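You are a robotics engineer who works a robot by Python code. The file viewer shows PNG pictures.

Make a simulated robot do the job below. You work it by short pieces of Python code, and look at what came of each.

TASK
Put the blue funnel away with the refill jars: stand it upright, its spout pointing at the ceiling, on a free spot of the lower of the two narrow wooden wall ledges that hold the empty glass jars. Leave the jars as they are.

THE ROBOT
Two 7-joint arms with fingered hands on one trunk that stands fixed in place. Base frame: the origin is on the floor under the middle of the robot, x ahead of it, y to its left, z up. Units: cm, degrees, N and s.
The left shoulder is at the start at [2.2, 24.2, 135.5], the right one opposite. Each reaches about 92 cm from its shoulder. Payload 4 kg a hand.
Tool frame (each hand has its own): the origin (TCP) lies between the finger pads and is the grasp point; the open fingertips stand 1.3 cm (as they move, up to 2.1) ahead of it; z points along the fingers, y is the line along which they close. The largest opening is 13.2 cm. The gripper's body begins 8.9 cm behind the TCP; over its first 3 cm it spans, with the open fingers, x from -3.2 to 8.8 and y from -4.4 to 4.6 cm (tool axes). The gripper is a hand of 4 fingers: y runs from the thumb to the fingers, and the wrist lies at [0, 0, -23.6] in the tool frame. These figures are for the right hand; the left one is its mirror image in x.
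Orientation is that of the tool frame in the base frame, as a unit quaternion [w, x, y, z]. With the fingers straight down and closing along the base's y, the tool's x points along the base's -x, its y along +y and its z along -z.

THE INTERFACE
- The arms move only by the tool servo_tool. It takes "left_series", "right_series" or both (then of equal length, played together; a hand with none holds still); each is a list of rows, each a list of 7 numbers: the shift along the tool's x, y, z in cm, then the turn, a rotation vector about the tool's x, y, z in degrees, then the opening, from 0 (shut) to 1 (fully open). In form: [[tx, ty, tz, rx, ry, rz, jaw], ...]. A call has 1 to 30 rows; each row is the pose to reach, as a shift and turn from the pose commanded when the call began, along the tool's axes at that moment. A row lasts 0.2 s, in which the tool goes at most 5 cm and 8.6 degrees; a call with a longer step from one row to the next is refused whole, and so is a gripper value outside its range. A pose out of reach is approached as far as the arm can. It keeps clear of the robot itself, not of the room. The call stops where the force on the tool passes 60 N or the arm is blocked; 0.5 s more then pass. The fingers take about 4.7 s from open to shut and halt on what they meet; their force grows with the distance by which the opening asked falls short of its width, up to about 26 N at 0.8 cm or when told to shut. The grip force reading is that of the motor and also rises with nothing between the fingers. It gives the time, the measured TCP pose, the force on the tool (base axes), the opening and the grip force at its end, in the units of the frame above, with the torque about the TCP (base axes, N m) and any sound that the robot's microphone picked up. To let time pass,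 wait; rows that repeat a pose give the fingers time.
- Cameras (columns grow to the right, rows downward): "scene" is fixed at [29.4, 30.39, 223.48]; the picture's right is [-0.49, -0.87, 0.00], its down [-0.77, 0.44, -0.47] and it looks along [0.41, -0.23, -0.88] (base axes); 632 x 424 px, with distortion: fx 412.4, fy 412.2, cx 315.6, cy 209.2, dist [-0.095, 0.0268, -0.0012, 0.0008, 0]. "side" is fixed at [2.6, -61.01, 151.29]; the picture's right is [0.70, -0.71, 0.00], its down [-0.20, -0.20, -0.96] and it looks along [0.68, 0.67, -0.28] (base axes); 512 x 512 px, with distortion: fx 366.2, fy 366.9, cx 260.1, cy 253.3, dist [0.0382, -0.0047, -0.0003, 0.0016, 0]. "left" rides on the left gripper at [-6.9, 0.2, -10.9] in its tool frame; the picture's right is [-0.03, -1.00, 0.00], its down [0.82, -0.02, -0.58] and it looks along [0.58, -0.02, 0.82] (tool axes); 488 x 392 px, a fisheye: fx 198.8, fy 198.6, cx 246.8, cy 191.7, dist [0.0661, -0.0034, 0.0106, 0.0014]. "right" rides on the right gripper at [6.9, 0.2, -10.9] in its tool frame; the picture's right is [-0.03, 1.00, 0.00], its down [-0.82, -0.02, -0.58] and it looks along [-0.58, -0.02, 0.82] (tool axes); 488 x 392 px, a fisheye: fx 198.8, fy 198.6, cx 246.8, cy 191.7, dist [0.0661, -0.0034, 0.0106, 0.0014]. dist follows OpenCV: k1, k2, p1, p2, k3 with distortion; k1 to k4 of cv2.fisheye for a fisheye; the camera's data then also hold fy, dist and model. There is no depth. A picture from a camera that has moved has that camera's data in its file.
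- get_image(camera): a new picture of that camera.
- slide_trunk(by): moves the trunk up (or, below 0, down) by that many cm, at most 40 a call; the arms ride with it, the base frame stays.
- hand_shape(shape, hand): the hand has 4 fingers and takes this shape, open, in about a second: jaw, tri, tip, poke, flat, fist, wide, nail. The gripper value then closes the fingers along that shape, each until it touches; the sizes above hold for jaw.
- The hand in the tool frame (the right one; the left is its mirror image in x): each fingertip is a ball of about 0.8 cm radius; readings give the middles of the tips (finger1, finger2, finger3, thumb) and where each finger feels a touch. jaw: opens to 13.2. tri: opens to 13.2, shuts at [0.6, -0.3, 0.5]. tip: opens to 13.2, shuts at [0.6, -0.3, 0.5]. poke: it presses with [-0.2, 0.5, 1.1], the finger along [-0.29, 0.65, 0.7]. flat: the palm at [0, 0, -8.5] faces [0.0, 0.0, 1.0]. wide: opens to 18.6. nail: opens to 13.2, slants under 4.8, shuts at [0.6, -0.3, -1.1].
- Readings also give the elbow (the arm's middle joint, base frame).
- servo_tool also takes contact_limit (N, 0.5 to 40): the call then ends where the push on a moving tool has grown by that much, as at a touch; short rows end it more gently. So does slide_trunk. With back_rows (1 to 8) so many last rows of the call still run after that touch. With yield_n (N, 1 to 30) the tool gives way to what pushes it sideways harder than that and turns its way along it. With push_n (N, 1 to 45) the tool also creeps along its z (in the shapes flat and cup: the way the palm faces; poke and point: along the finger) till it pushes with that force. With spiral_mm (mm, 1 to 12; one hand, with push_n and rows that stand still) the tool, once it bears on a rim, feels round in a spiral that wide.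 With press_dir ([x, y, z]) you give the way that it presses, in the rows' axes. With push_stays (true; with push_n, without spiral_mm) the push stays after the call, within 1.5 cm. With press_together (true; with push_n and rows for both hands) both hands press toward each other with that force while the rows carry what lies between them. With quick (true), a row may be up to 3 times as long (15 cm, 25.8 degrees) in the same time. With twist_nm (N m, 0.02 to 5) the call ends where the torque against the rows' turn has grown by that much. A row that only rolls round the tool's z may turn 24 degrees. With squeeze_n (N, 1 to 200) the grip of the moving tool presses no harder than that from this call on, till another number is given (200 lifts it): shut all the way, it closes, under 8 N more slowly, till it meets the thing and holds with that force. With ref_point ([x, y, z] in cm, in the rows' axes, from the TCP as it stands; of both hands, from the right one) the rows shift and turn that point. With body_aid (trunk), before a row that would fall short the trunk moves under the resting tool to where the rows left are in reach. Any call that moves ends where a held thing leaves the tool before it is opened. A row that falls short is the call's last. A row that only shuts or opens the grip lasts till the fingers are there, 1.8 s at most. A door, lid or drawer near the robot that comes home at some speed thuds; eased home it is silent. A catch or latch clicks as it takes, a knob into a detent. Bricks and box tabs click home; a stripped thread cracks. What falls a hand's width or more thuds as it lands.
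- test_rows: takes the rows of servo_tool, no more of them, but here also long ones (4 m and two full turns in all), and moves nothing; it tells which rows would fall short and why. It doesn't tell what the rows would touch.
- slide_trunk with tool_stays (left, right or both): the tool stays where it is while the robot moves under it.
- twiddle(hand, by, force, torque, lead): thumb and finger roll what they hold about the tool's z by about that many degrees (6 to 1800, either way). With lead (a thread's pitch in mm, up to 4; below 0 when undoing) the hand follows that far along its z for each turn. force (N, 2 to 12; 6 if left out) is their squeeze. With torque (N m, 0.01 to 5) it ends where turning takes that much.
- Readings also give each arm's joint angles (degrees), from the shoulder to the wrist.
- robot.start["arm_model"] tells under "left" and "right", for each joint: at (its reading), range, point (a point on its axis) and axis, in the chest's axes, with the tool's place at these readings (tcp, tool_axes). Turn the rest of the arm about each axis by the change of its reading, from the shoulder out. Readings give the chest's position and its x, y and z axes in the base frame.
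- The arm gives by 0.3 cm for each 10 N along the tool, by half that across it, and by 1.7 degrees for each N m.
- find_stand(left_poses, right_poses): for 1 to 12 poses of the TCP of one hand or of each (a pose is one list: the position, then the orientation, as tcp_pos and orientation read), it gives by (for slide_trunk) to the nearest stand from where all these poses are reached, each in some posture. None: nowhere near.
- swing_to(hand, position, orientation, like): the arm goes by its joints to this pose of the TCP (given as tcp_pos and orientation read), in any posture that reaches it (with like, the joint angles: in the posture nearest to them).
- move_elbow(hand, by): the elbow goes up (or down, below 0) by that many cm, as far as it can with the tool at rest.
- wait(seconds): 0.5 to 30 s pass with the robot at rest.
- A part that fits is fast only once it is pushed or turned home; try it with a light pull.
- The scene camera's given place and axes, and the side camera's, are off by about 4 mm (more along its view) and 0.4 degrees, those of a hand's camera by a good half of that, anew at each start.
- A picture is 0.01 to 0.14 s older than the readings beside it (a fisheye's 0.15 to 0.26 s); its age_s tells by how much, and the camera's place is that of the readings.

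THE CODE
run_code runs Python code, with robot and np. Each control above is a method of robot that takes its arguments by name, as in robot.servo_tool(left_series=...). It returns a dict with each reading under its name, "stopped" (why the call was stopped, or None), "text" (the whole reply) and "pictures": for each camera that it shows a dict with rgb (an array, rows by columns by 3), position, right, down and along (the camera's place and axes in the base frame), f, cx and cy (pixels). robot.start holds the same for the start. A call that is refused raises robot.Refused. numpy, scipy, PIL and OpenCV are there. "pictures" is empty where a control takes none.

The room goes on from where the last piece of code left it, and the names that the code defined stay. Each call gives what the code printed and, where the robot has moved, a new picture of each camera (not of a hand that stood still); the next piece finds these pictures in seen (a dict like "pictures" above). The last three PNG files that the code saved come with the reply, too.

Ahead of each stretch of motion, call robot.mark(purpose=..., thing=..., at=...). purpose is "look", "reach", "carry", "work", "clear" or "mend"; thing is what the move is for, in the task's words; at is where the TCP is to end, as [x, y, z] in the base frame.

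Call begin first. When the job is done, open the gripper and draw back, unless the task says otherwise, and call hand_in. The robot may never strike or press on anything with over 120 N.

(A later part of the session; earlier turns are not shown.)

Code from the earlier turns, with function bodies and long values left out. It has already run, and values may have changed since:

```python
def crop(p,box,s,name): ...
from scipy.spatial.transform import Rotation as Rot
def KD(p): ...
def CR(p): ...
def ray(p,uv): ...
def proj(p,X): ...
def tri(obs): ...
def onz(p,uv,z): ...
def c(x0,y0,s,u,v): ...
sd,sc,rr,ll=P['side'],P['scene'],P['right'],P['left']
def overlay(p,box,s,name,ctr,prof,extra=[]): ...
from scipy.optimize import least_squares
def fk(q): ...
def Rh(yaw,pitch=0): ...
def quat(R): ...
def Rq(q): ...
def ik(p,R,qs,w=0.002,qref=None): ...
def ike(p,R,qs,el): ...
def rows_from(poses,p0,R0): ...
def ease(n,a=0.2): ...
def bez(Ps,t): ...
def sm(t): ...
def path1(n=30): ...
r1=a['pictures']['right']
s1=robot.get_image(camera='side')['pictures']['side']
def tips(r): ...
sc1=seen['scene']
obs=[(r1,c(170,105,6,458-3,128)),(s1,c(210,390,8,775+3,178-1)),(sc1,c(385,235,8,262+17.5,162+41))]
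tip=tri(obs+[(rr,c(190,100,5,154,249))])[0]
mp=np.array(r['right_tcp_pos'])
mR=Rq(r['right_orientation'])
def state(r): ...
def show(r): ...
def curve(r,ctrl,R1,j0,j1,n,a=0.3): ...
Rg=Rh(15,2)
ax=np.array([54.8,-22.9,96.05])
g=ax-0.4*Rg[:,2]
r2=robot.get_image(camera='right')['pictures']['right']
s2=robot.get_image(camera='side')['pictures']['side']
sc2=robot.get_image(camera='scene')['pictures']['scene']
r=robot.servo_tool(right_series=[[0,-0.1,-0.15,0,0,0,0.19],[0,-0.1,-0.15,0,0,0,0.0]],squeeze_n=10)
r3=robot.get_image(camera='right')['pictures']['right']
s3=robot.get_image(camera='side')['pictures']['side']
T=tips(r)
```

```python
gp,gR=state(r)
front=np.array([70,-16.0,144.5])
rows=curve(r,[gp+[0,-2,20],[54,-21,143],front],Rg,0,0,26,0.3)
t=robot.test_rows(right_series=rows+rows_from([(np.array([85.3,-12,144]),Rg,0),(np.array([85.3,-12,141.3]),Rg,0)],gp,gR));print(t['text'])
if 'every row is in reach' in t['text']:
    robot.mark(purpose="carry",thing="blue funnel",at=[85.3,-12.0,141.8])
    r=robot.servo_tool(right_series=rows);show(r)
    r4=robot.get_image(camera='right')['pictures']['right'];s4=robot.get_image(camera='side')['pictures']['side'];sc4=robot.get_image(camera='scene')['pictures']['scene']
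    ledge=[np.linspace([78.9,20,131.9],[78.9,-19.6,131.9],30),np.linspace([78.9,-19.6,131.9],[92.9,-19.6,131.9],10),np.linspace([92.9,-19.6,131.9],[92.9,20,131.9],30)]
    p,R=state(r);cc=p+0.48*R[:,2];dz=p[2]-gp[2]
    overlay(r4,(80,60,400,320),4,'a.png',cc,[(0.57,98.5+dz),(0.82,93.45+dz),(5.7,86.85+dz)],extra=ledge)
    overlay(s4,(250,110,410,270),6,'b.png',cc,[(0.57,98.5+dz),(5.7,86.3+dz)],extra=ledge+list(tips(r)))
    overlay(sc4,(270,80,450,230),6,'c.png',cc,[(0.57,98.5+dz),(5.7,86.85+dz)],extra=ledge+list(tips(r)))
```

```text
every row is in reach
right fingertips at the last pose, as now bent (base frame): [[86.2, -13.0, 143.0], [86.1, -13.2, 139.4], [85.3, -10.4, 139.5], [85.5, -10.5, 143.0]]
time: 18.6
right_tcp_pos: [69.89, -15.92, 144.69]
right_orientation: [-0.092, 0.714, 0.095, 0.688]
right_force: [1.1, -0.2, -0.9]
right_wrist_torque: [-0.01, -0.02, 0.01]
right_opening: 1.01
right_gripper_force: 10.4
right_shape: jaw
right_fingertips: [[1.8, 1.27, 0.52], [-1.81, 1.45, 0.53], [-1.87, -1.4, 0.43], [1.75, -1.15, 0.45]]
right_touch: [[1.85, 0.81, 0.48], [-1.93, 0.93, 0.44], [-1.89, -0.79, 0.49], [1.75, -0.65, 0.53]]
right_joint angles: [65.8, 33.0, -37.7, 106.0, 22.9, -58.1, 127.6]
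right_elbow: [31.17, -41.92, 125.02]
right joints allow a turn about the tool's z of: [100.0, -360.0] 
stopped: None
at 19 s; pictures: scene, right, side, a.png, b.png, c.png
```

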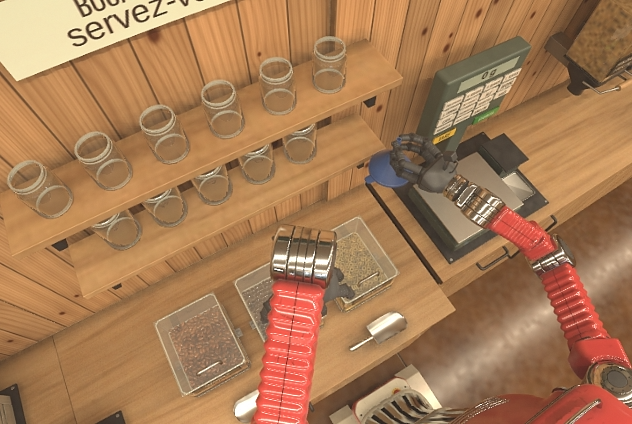

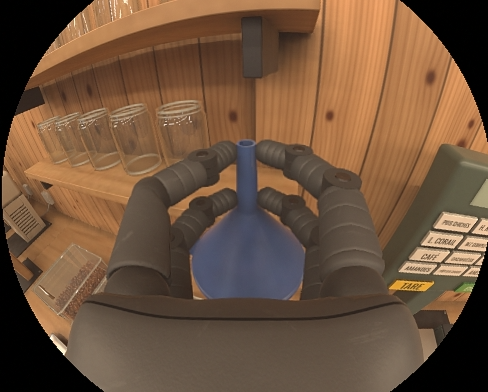

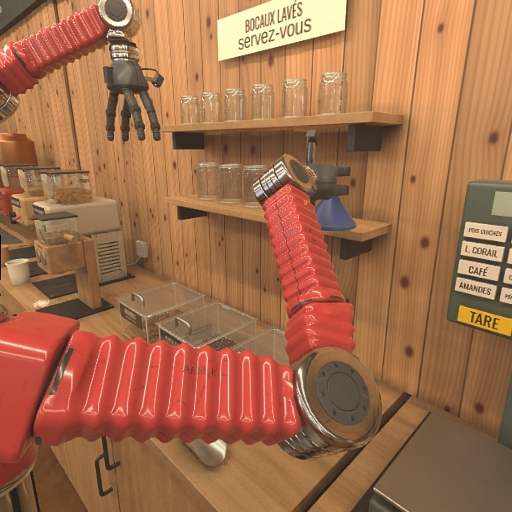

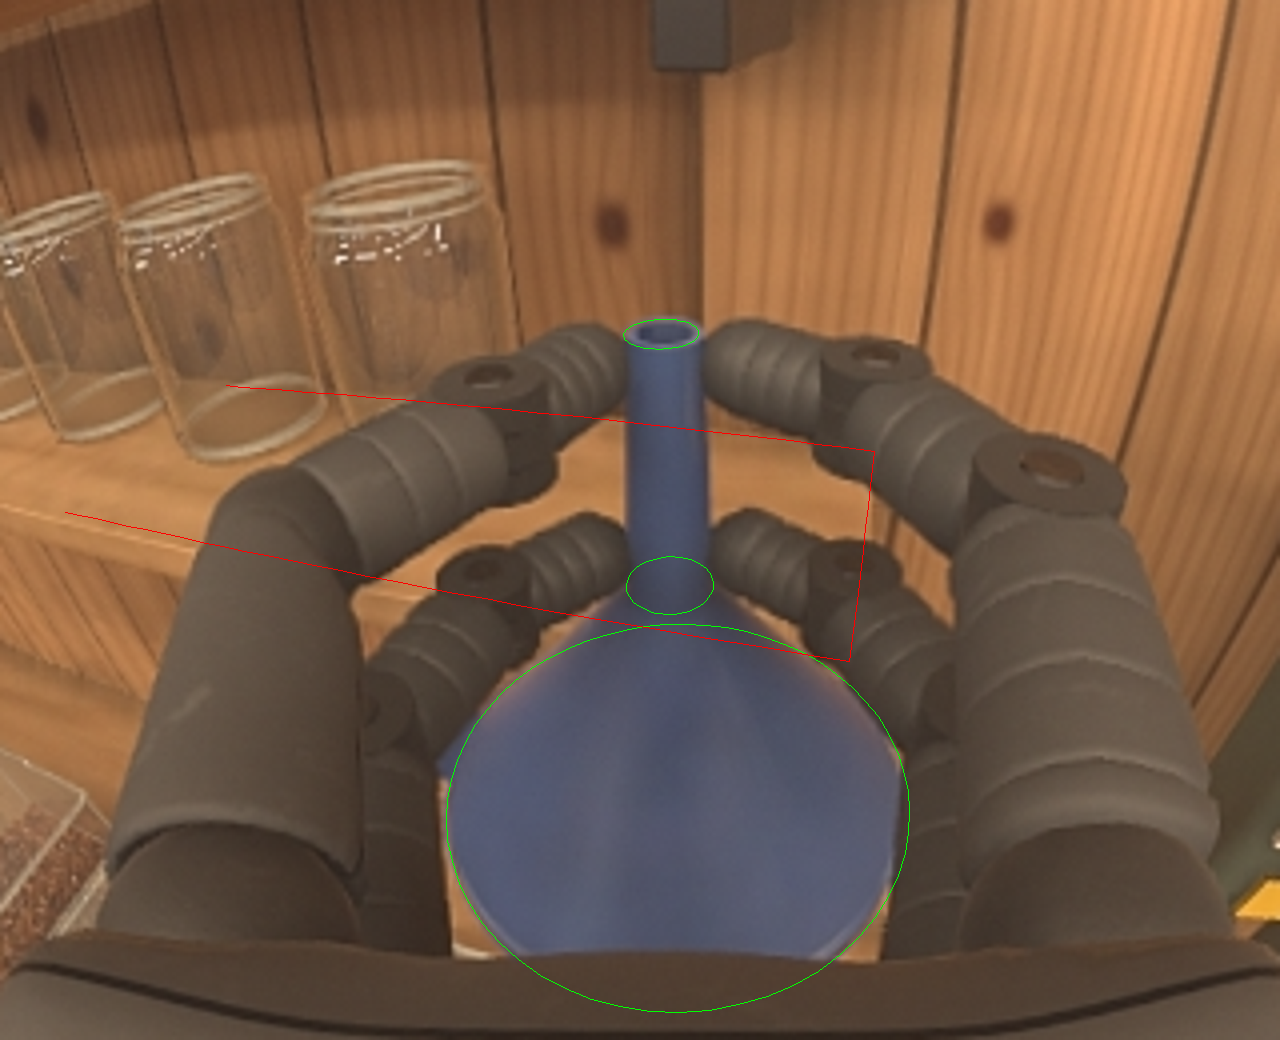

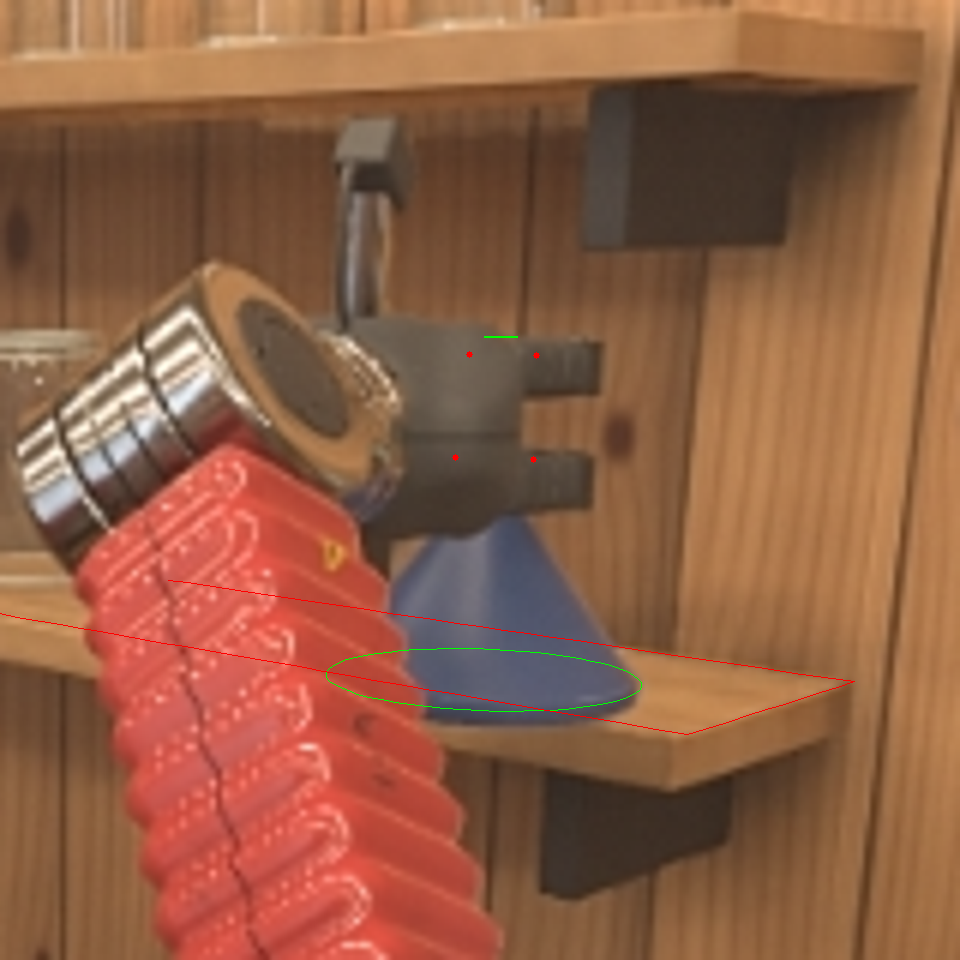

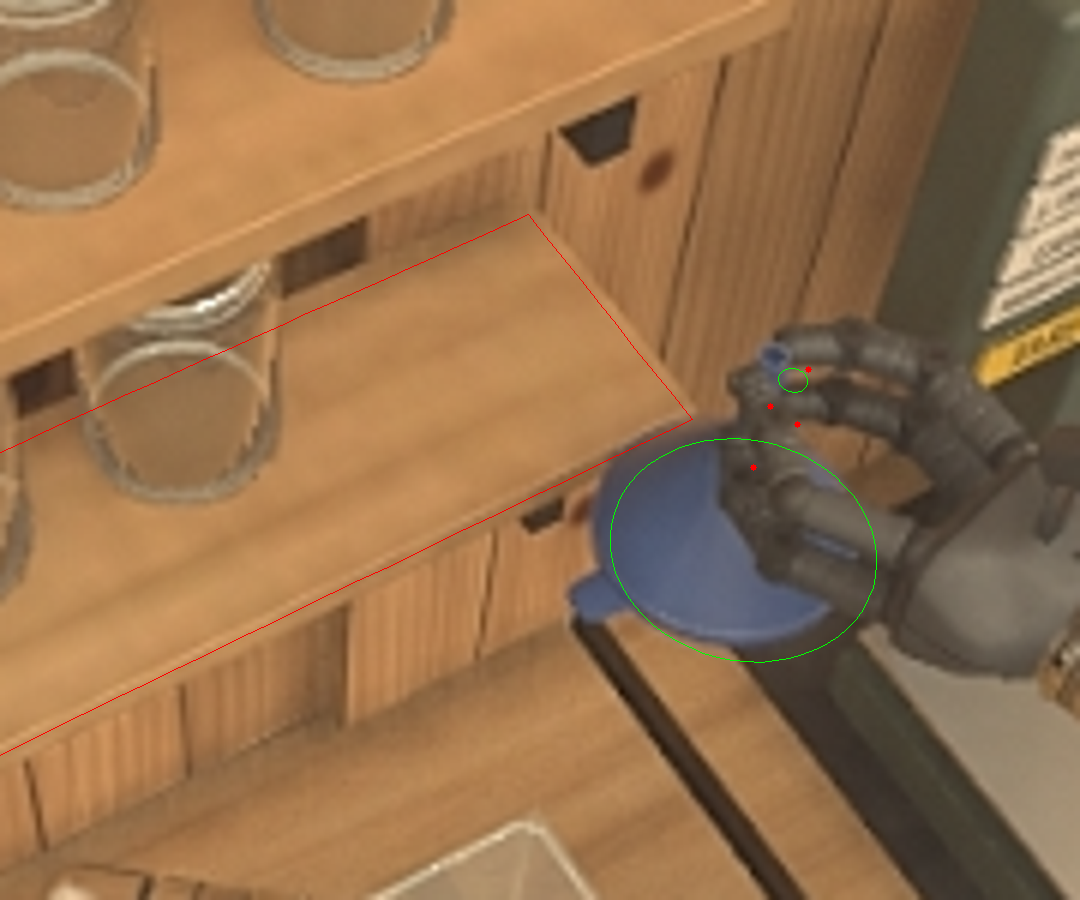

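```python
tip4=np.r_[cc[:2],98.5+dz];tip0=np.array([54.8,-22.9,98.5])
known=[('sc',tip0,c(385,235,8,262,162)),('sc',tip4,c(270,80,6,775,356)),('sd',tip0,c(240,370,8,535,337)),
       ('sc',np.array([48.14,-27.72,100.29]),c(385,235,8,468,222)),('sd',np.array([48.14,-27.72,100.29]),c(210,390,8,766,358)),
       ('sd',np.array([55.8,-25.3,97.88]),c(240,370,8,626,383)),('sd',np.r_[cc[:2],86.3+dz],proj(sd,np.r_[cc[:2],86.3+dz])[0]+[-0.6,1.3])]
shared={'lf':[('sd',c(260,50,5,515,915)),('sc',c(260,20,6,752,768)),('rr',c(190,100,5,186,787))],
 'lb':[('sd',c(260,50,5,657,868)),('sc',c(260,20,6,588,560)),('rr',c(190,100,5,203,888))],
 'uf':[('sd',c(260,50,5,567,307)),('sc',c(260,20,6,856,347))],
 'ub':[('sd',c(260,50,5,720,325)),('sc',c(260,20,6,640,115))],
 'jar':[('sd',c(260,50,5,286,822)),('sc',c(260,20,6,242,780)),('rr',c(190,100,5,480,858))],
 'jar2':[('sd',c(260,50,5,118,797)),('r4',c(80,60,4,254,418)),('sc',(258,169.5))],
 'brk':[('sd',c(260,50,5,470,508)),('sc',c(260,20,6,688,510)),('r4',c(80,60,4,729,71))],
 'knot1':[('sd',c(260,50,5,765,646)),('sc',c(260,20,6,716,531)),('r4',c(80,60,4,999,223))],
 'knot2':[('sd',c(260,50,5,466,664)),('r4',c(80,60,4,612,227))]}
names=list(shared)
def adj(p,d):
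    q=dict(p);M=Rot.from_rotvec(np.radians(d[3:])).as_matrix()@CR(p)
    q['position']=p['position']+d[:3];q['right'],q['down'],q['along']=M.T;return q
def cams(x):
    hd=lambda p:adj(p,np.r_[0,0,0,CR(p)@x[12:15]])
    return {'sc':adj(sc,x[:6]),'sd':adj(sd,x[6:12]),'rr':hd(rr),'r4':hd(r4)}
def res(x):
    C=cams(x);o=[x[:12]/0.45,x[12:15]/0.25]
    for k,X,uv in known:o.append((proj(C[k],X)[0]-uv)/0.6)
    for i,n in enumerate(names):
        for k,uv in shared[n]:o.append((proj(C[k],x[15+3*i:18+3*i])[0]-uv)/0.6)
    return np.concatenate(o)
C=cams(np.zeros(15))
x0=np.r_[np.zeros(15),np.concatenate([tri([(C[k],uv) for k,uv in shared[n]])[0] for n in names])]
sol=least_squares(res,x0);print(sol.x[:15],np.abs(sol.fun).max());C=cams(sol.x)
W={n:sol.x[15+3*i:18+3*i] for i,n in enumerate(names)}
for n in W:print(n,W[n])
zl=W['lf'][2]
print('front edge',onz(C['sc'],c(270,80,6,20,735),zl),onz(C['sc'],c(270,80,6,400,548),zl))
print('jar rim',onz(C['sc'],c(270,80,6,280,420),zl),onz(C['sc'],c(270,80,6,190,503),zl),onz(C['sc'],c(270,80,6,255,475),zl))
print('tab end',onz(C['sc'],c(270,80,6,572,608),86.4+dz)-cc)
```

```text
[-1.68  1.75  1.75 -0.29 -0.18 -0.51 -0.26  0.02  0.1  -0.1  -0.24 -0.05
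 -0.58  0.29  1.07] 24.979253213332555
lf [ 78.34 -19.77 132.43]
lb [ 92.46 -19.87 132.56]
uf [ 78.2  -19.74 158.52]
ub [ 92.94 -19.72 158.65]
jar [ 89.38   1.16 132.65]
jar2 [ 89.45  14.05 132.19]
brk [ 80.38 -15.08 149.88]
knot1 [ 87.69 -23.5  143.72]
knot2 [ 92.32  -7.7  141.85]
front edge [ 78.56  15.14 132.43] [ 78.61  -4.1  132.43]
jar rim [ 87.48  -3.01 132.43] [ 85.48   2.89 132.43] [ 85.35  -0.45 132.43]
tab end [ 0.5   7.87 -9.71]
at 19 s; pictures: none, as the robot has not moved
```

```python
shared['knot1']=[o for o in shared['knot1'] if o[0]!='sc']
sol=least_squares(res,x0,loss='soft_l1');print(sol.x[:15],res(sol.x)[15:]);C=cams(sol.x)
W={n:sol.x[15+3*i:18+3*i] for i,n in enumerate(names)}
for n in W:print(n,W[n])
zl=W['lf'][2]
print('front edge',onz(C['sc'],c(270,80,6,20,735),zl),onz(C['sc'],c(270,80,6,400,548),zl))
print('jar rim',onz(C['sc'],c(270,80,6,280,420),zl),onz(C['sc'],c(270,80,6,190,503),zl),onz(C['sc'],c(270,80,6,255,475),zl))
print('tab end',onz(C['sc'],c(270,80,6,572,608),86.4+dz)-cc)
```

```text
[-0.26  0.05  0.44  0.22  0.46 -0.45 -0.05 -0.11  0.18  0.01  0.01 -0.01
 -0.05 -0.08  0.05] [ 0.11  0.36 -0.09  0.05 -0.43 -0.1  -0.24  0.49 -0.3   0.16  1.09  0.29
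  0.29 -1.06 -0.11 -0.19 -0.01 -0.8   0.11 -1.76 -0.11  0.16  0.09 -0.09
  0.02  0.18 -0.24  0.22  0.16 -0.34 -0.06  0.06  0.04 -0.08 -0.12  0.2
 -0.1   0.41 -0.44  1.08  0.14 -0.35  0.05  0.24 -0.1   0.08  0.38 -0.09
  0.14  0.04 -0.18  0.05 -0.04  0.09  0.03 -0.07 -0.12  0.11  0.08 -0.09]
lf [ 77.97 -19.84 132.12]
lb [ 91.87 -19.91 132.21]
uf [ 77.88 -19.86 158.08]
ub [ 92.29 -19.9  158.07]
jar [ 88.63   0.9  132.38]
jar2 [ 88.54  13.61 132.46]
brk [ 79.85 -14.92 150.03]
knot1 [ 92.94 -23.59 143.46]
knot2 [ 94.89  -6.31 141.38]
front edge [ 78.04  14.62 132.12] [ 78.01  -4.2  132.12]
jar rim [ 86.64  -3.09 132.12] [ 84.73   2.65 132.12] [ 84.59  -0.6  132.12]
tab end [-0.05  7.94 -9.71]
at 19 s; pictures: none, as the robot has not moved
```

```python
Rp=Rot.from_euler('Z',8,degrees=True).as_matrix()@gR
spot=np.array([85.0,-12.1,142.05]);pl=spot-0.48*Rp[:,2]
robot.mark(purpose="carry",thing="blue funnel",at=list(map(float,pl)))
r=robot.servo_tool(right_series=curve(r,[pl+[-3,-1,2.8],pl+[0,0,2.6],pl+[0,0,0.9]],Rp,0,0,12,0.35));show(r);print(pl)
if r['stopped'] is None and np.linalg.norm(state(r)[0]-pl-[0,0,0.9])<0.5:
    r=robot.servo_tool(right_series=curve(r,[pl+[0,0,-0.5]],Rp,0,0,9,0.05),contact_limit=2.5);show(r)
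r5=robot.get_image(camera='right')['pictures']['right'];s5=robot.get_image(camera='side')['pictures']['side'];sc5=robot.get_image(camera='scene')['pictures']['scene']
crop(r5,(80,60,400,320),3,'a.png');crop(s5,(280,130,410,270),7,'b.png');crop(sc5,(270,80,420,200),7,'c.png')
```

```text
time: 21.5
right_tcp_pos: [84.7, -12.29, 142.74]
right_orientation: [-0.137, 0.704, 0.143, 0.682]
right_force: [0.1, 0.2, -0.9]
right_wrist_torque: [0.04, -0.02, -0.01]
right_opening: 1.02
right_gripper_force: 10.2
right_shape: jaw
right_fingertips: [[1.8, 1.27, 0.52], [-1.75, 1.44, 0.5], [-1.87, -1.4, 0.43], [1.75, -1.15, 0.45]]
right_touch: [[1.77, 0.81, 0.52], [-1.89, 0.89, 0.57], [-1.83, -0.91, 0.49], [1.76, -0.68, 0.51]]
right_joint angles: [78.2, 20.4, -47.1, 63.3, 43.0, -30.0, 104.4]
right_elbow: [35.76, -34.57, 130.18]
right joints allow a turn about the tool's z of: [120.0, -360.0] 
stopped: None
[ 84.56 -12.28 142.07]
time: 23.4
right_tcp_pos: [84.48, -12.19, 142.36]
right_orientation: [-0.136, 0.704, 0.143, 0.682]
right_force: [-0.3, 0.1, 0.3]
right_wrist_torque: [-0.04, -0.03, -0.03]
right_opening: 1.03
right_gripper_force: 9.5
right_shape: jaw
right_fingertips: [[1.8, 1.27, 0.52], [-1.75, 1.44, 0.5], [-1.87, -1.4, 0.43], [1.75, -1.15, 0.45]]
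right_touch: [[1.77, 0.84, 0.52], [-1.96, 0.9, 0.54], [-1.92, -0.89, 0.5], [1.78, -0.71, 0.49]]
right_joint angles: [77.5, 20.5, -46.9, 63.8, 42.4, -29.8, 104.6]
right_elbow: [35.51, -34.42, 129.96]
right joints allow a turn about the tool's z of: [120.0, -360.0]
stopped in row 7 (right hand): the force on the tool changed by as much as was asked; the commanded pose now lies on the row's line, as far along as the tool got 
stopped: stopped in row 7 (right hand): the force on the tool changed by as much as was asked; the commanded pose now lies on the row's line, as far along as the tool got
at 23 s; pictures: scene, right, side, a.png, b.png, c.png
```

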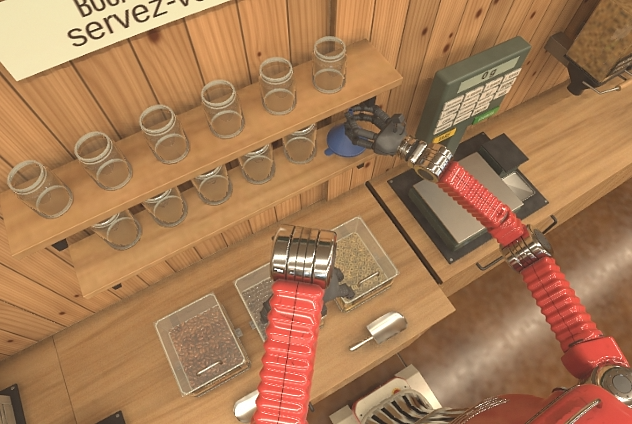

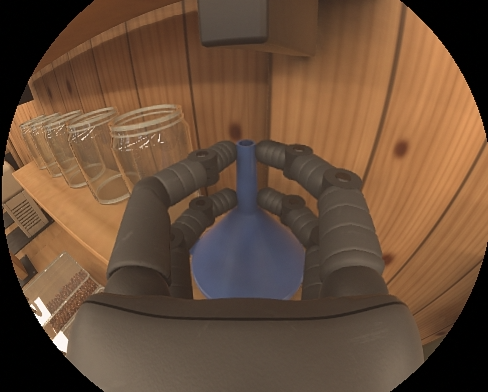

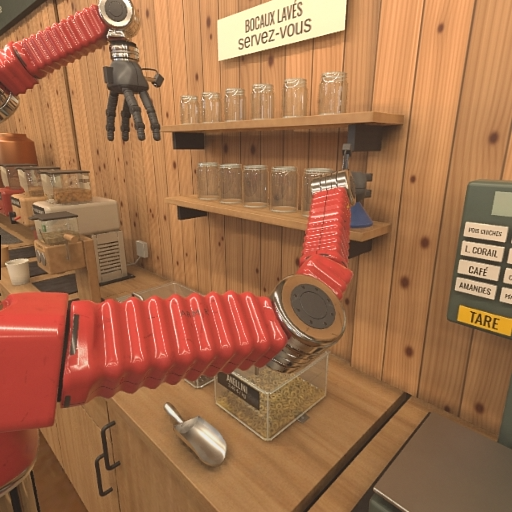

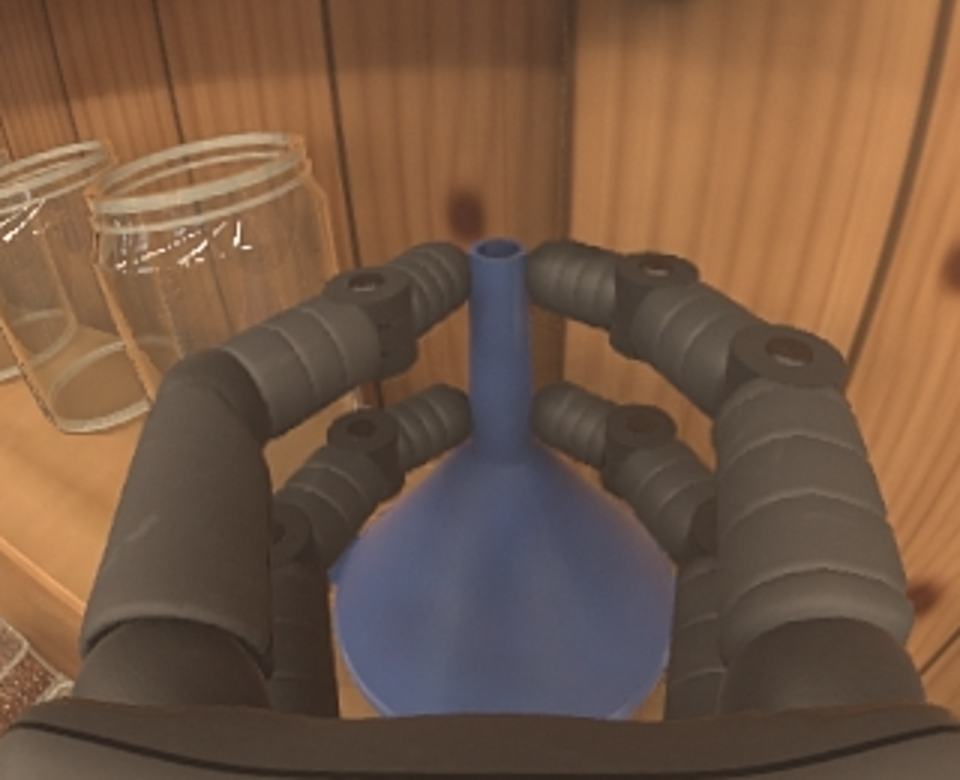

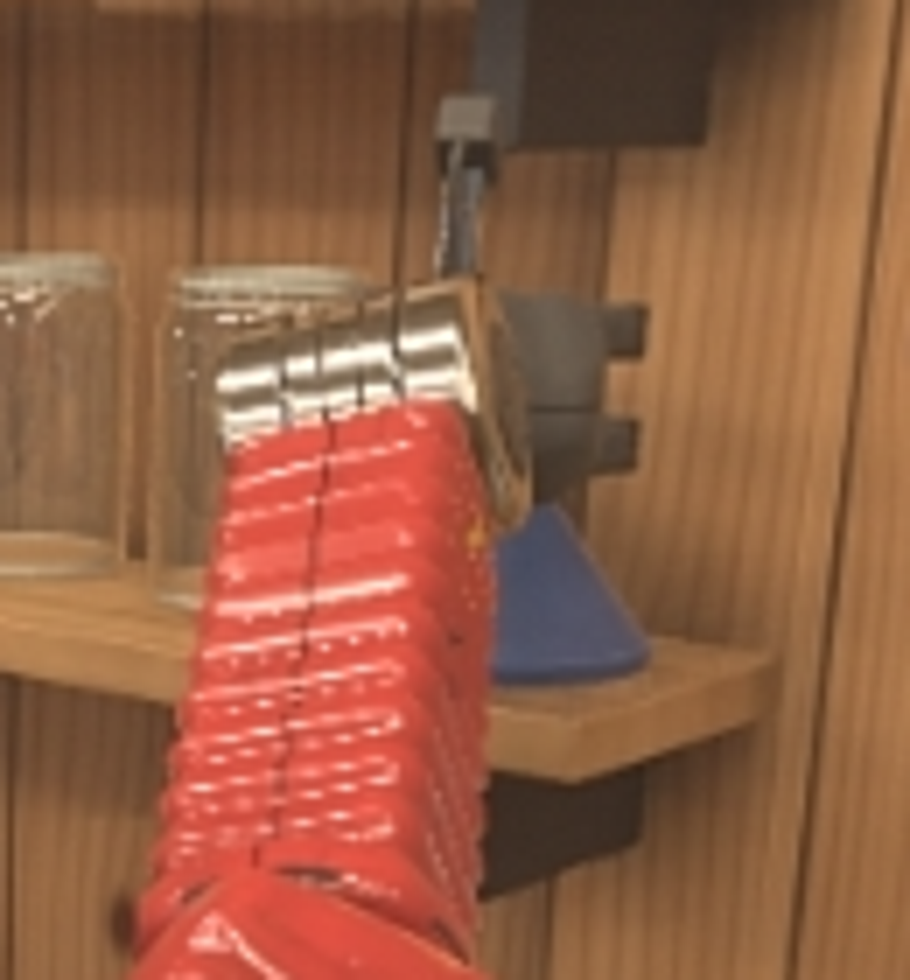

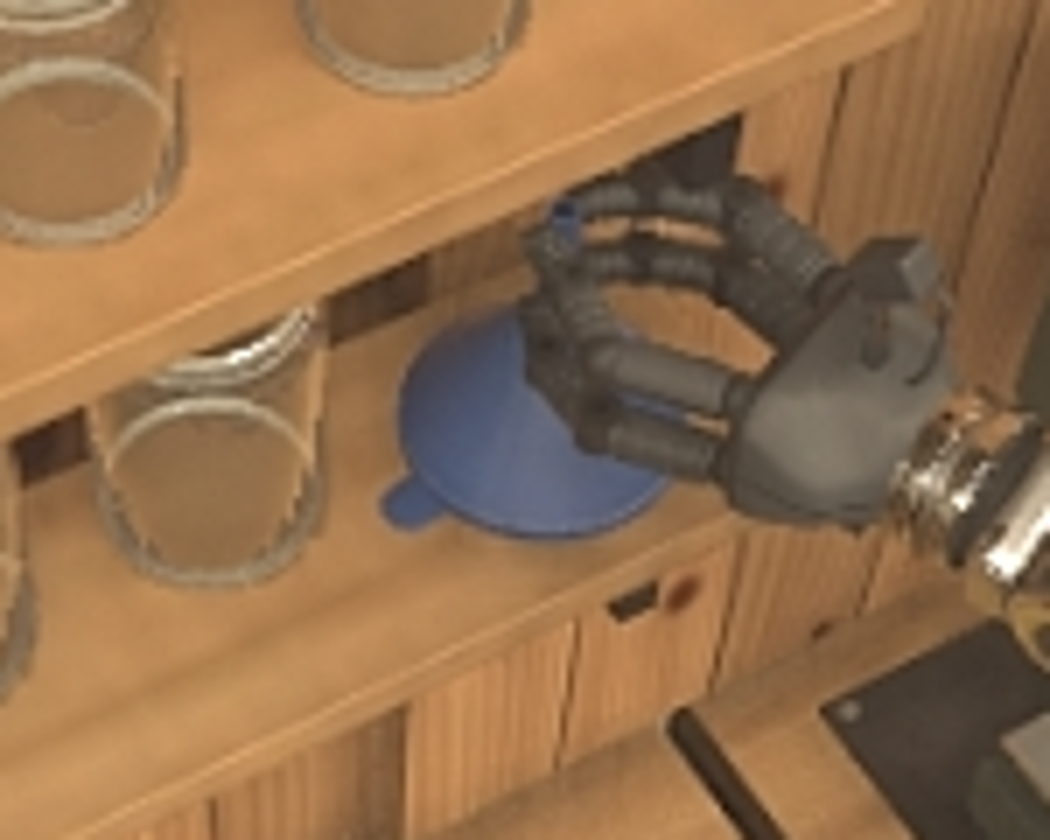

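```python
p,R=state(r);back=-np.r_[R[:2,2],0];end=p+24*back+[0,0,-12]
robot.mark(purpose="clear",thing="blue funnel",at=list(map(float,end)))
rows=[[0,0,0,0,0,0,0.28]]+curve(r,[p+12*back+[0,0,1],p+20*back,end],R,0.28,0.85,14,0.35)
r=robot.servo_tool(right_series=rows);show(r)
r6=robot.get_image(camera='right')['pictures']['right'];s6=robot.get_image(camera='side')['pictures']['side'];sc6=robot.get_image(camera='scene')['pictures']['scene']
crop(s6,(280,130,410,270),7,'b.png');crop(sc6,(270,80,420,200),7,'c.png')
```

```text
time: 28.1
right_tcp_pos: [62.39, -21.48, 130.47]
right_orientation: [-0.133, 0.705, 0.14, 0.682]
right_force: [-0.5, 0.4, 0.8]
right_wrist_torque: [0.0, 0.0, 0.04]
right_opening: 9.63
right_gripper_force: 0.0
right_shape: jaw
right_fingertips: [[1.82, 5.9, 0.55], [-1.78, 5.97, 0.45], [-1.73, -5.95, 0.59], [1.83, -6.01, 0.5]]
right_joint angles: [36.8, 50.6, -29.5, 121.1, 22.9, -37.6, 129.5]
right_elbow: [18.36, -50.53, 117.94]
right joints allow a turn about the tool's z of: [110.0, -360.0] 
stopped: None
at 28 s; pictures: scene, right, side, b.png, c.png
```

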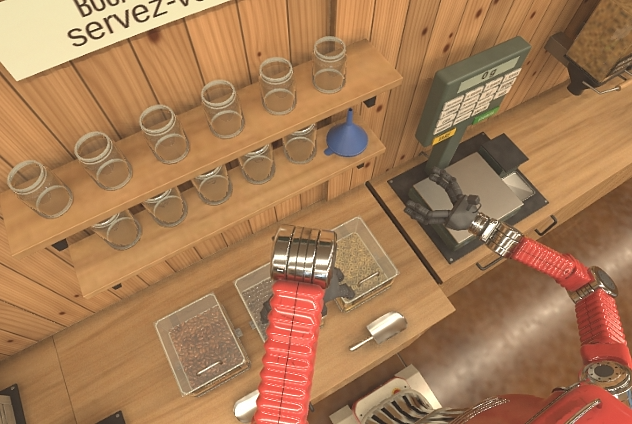

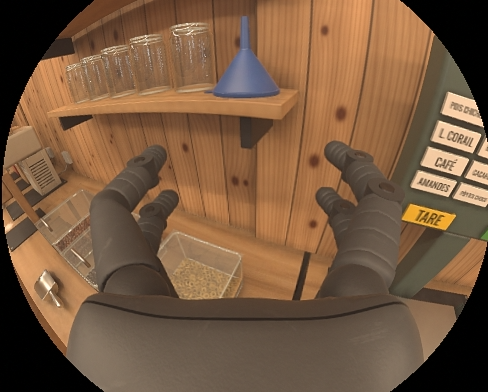

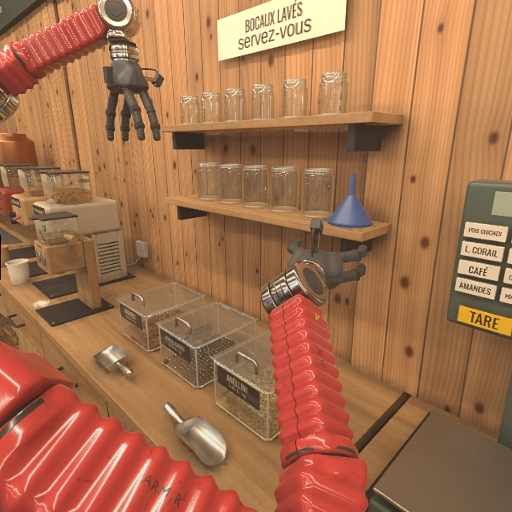

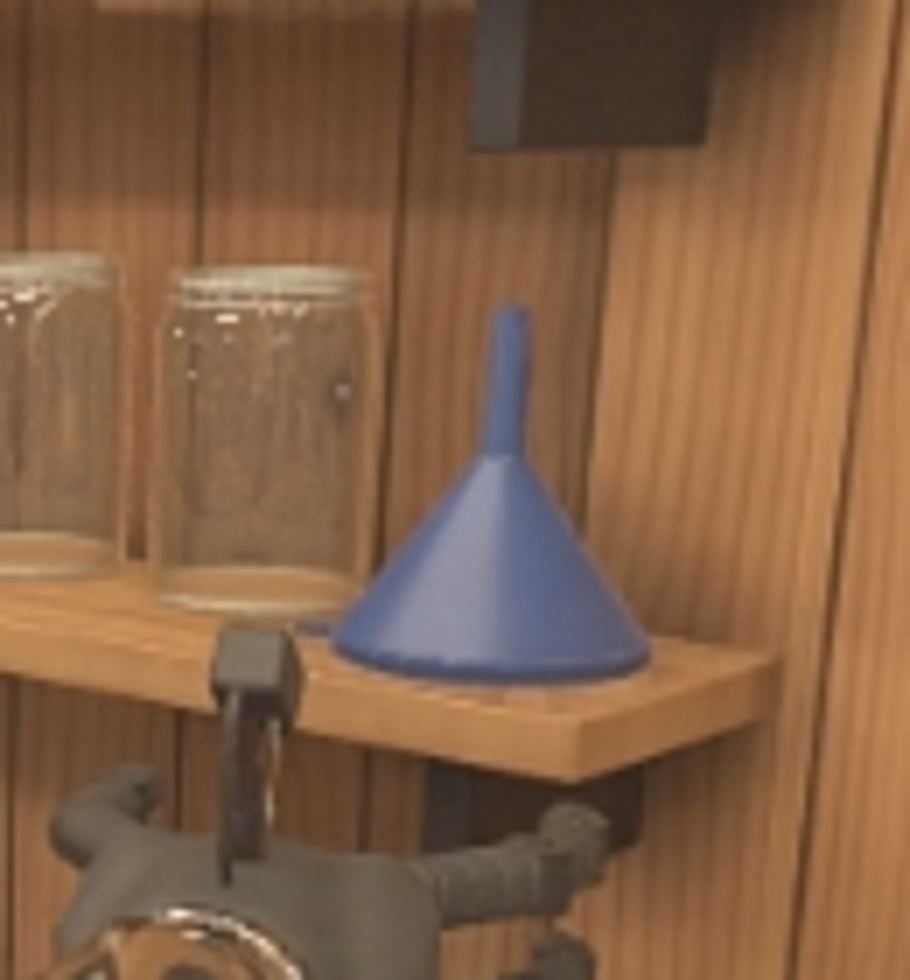

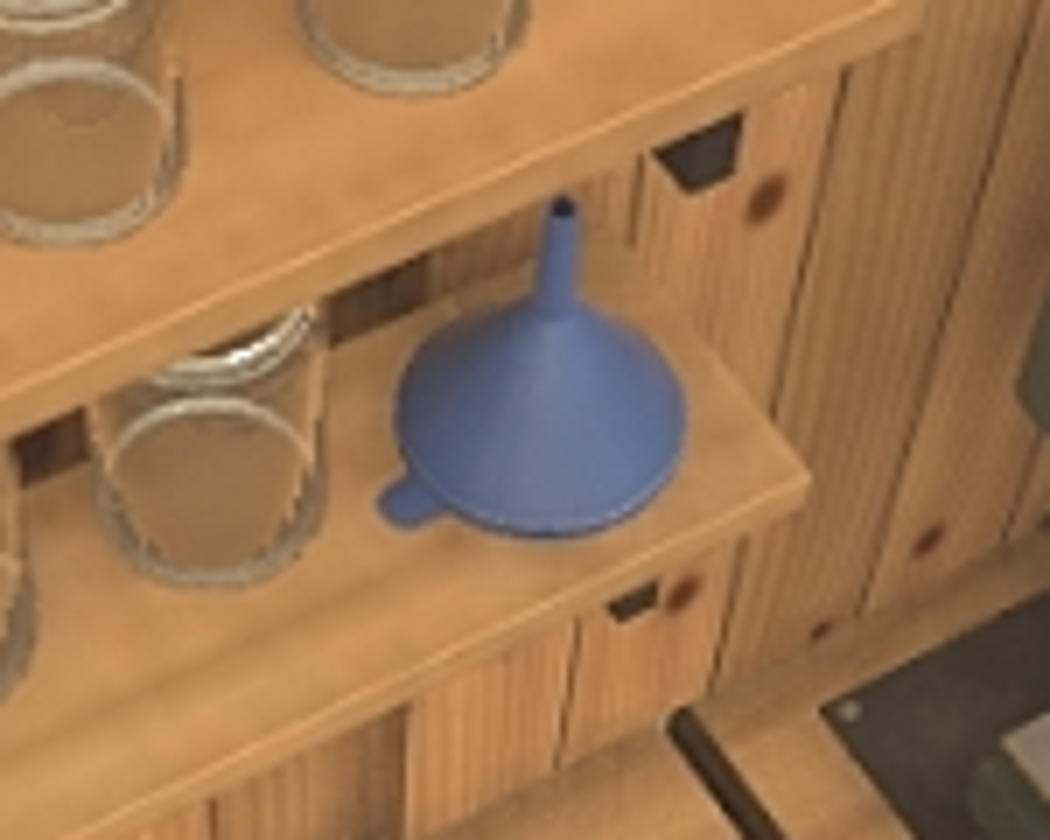

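Request:
hand_in()

```text
Handed in.
```

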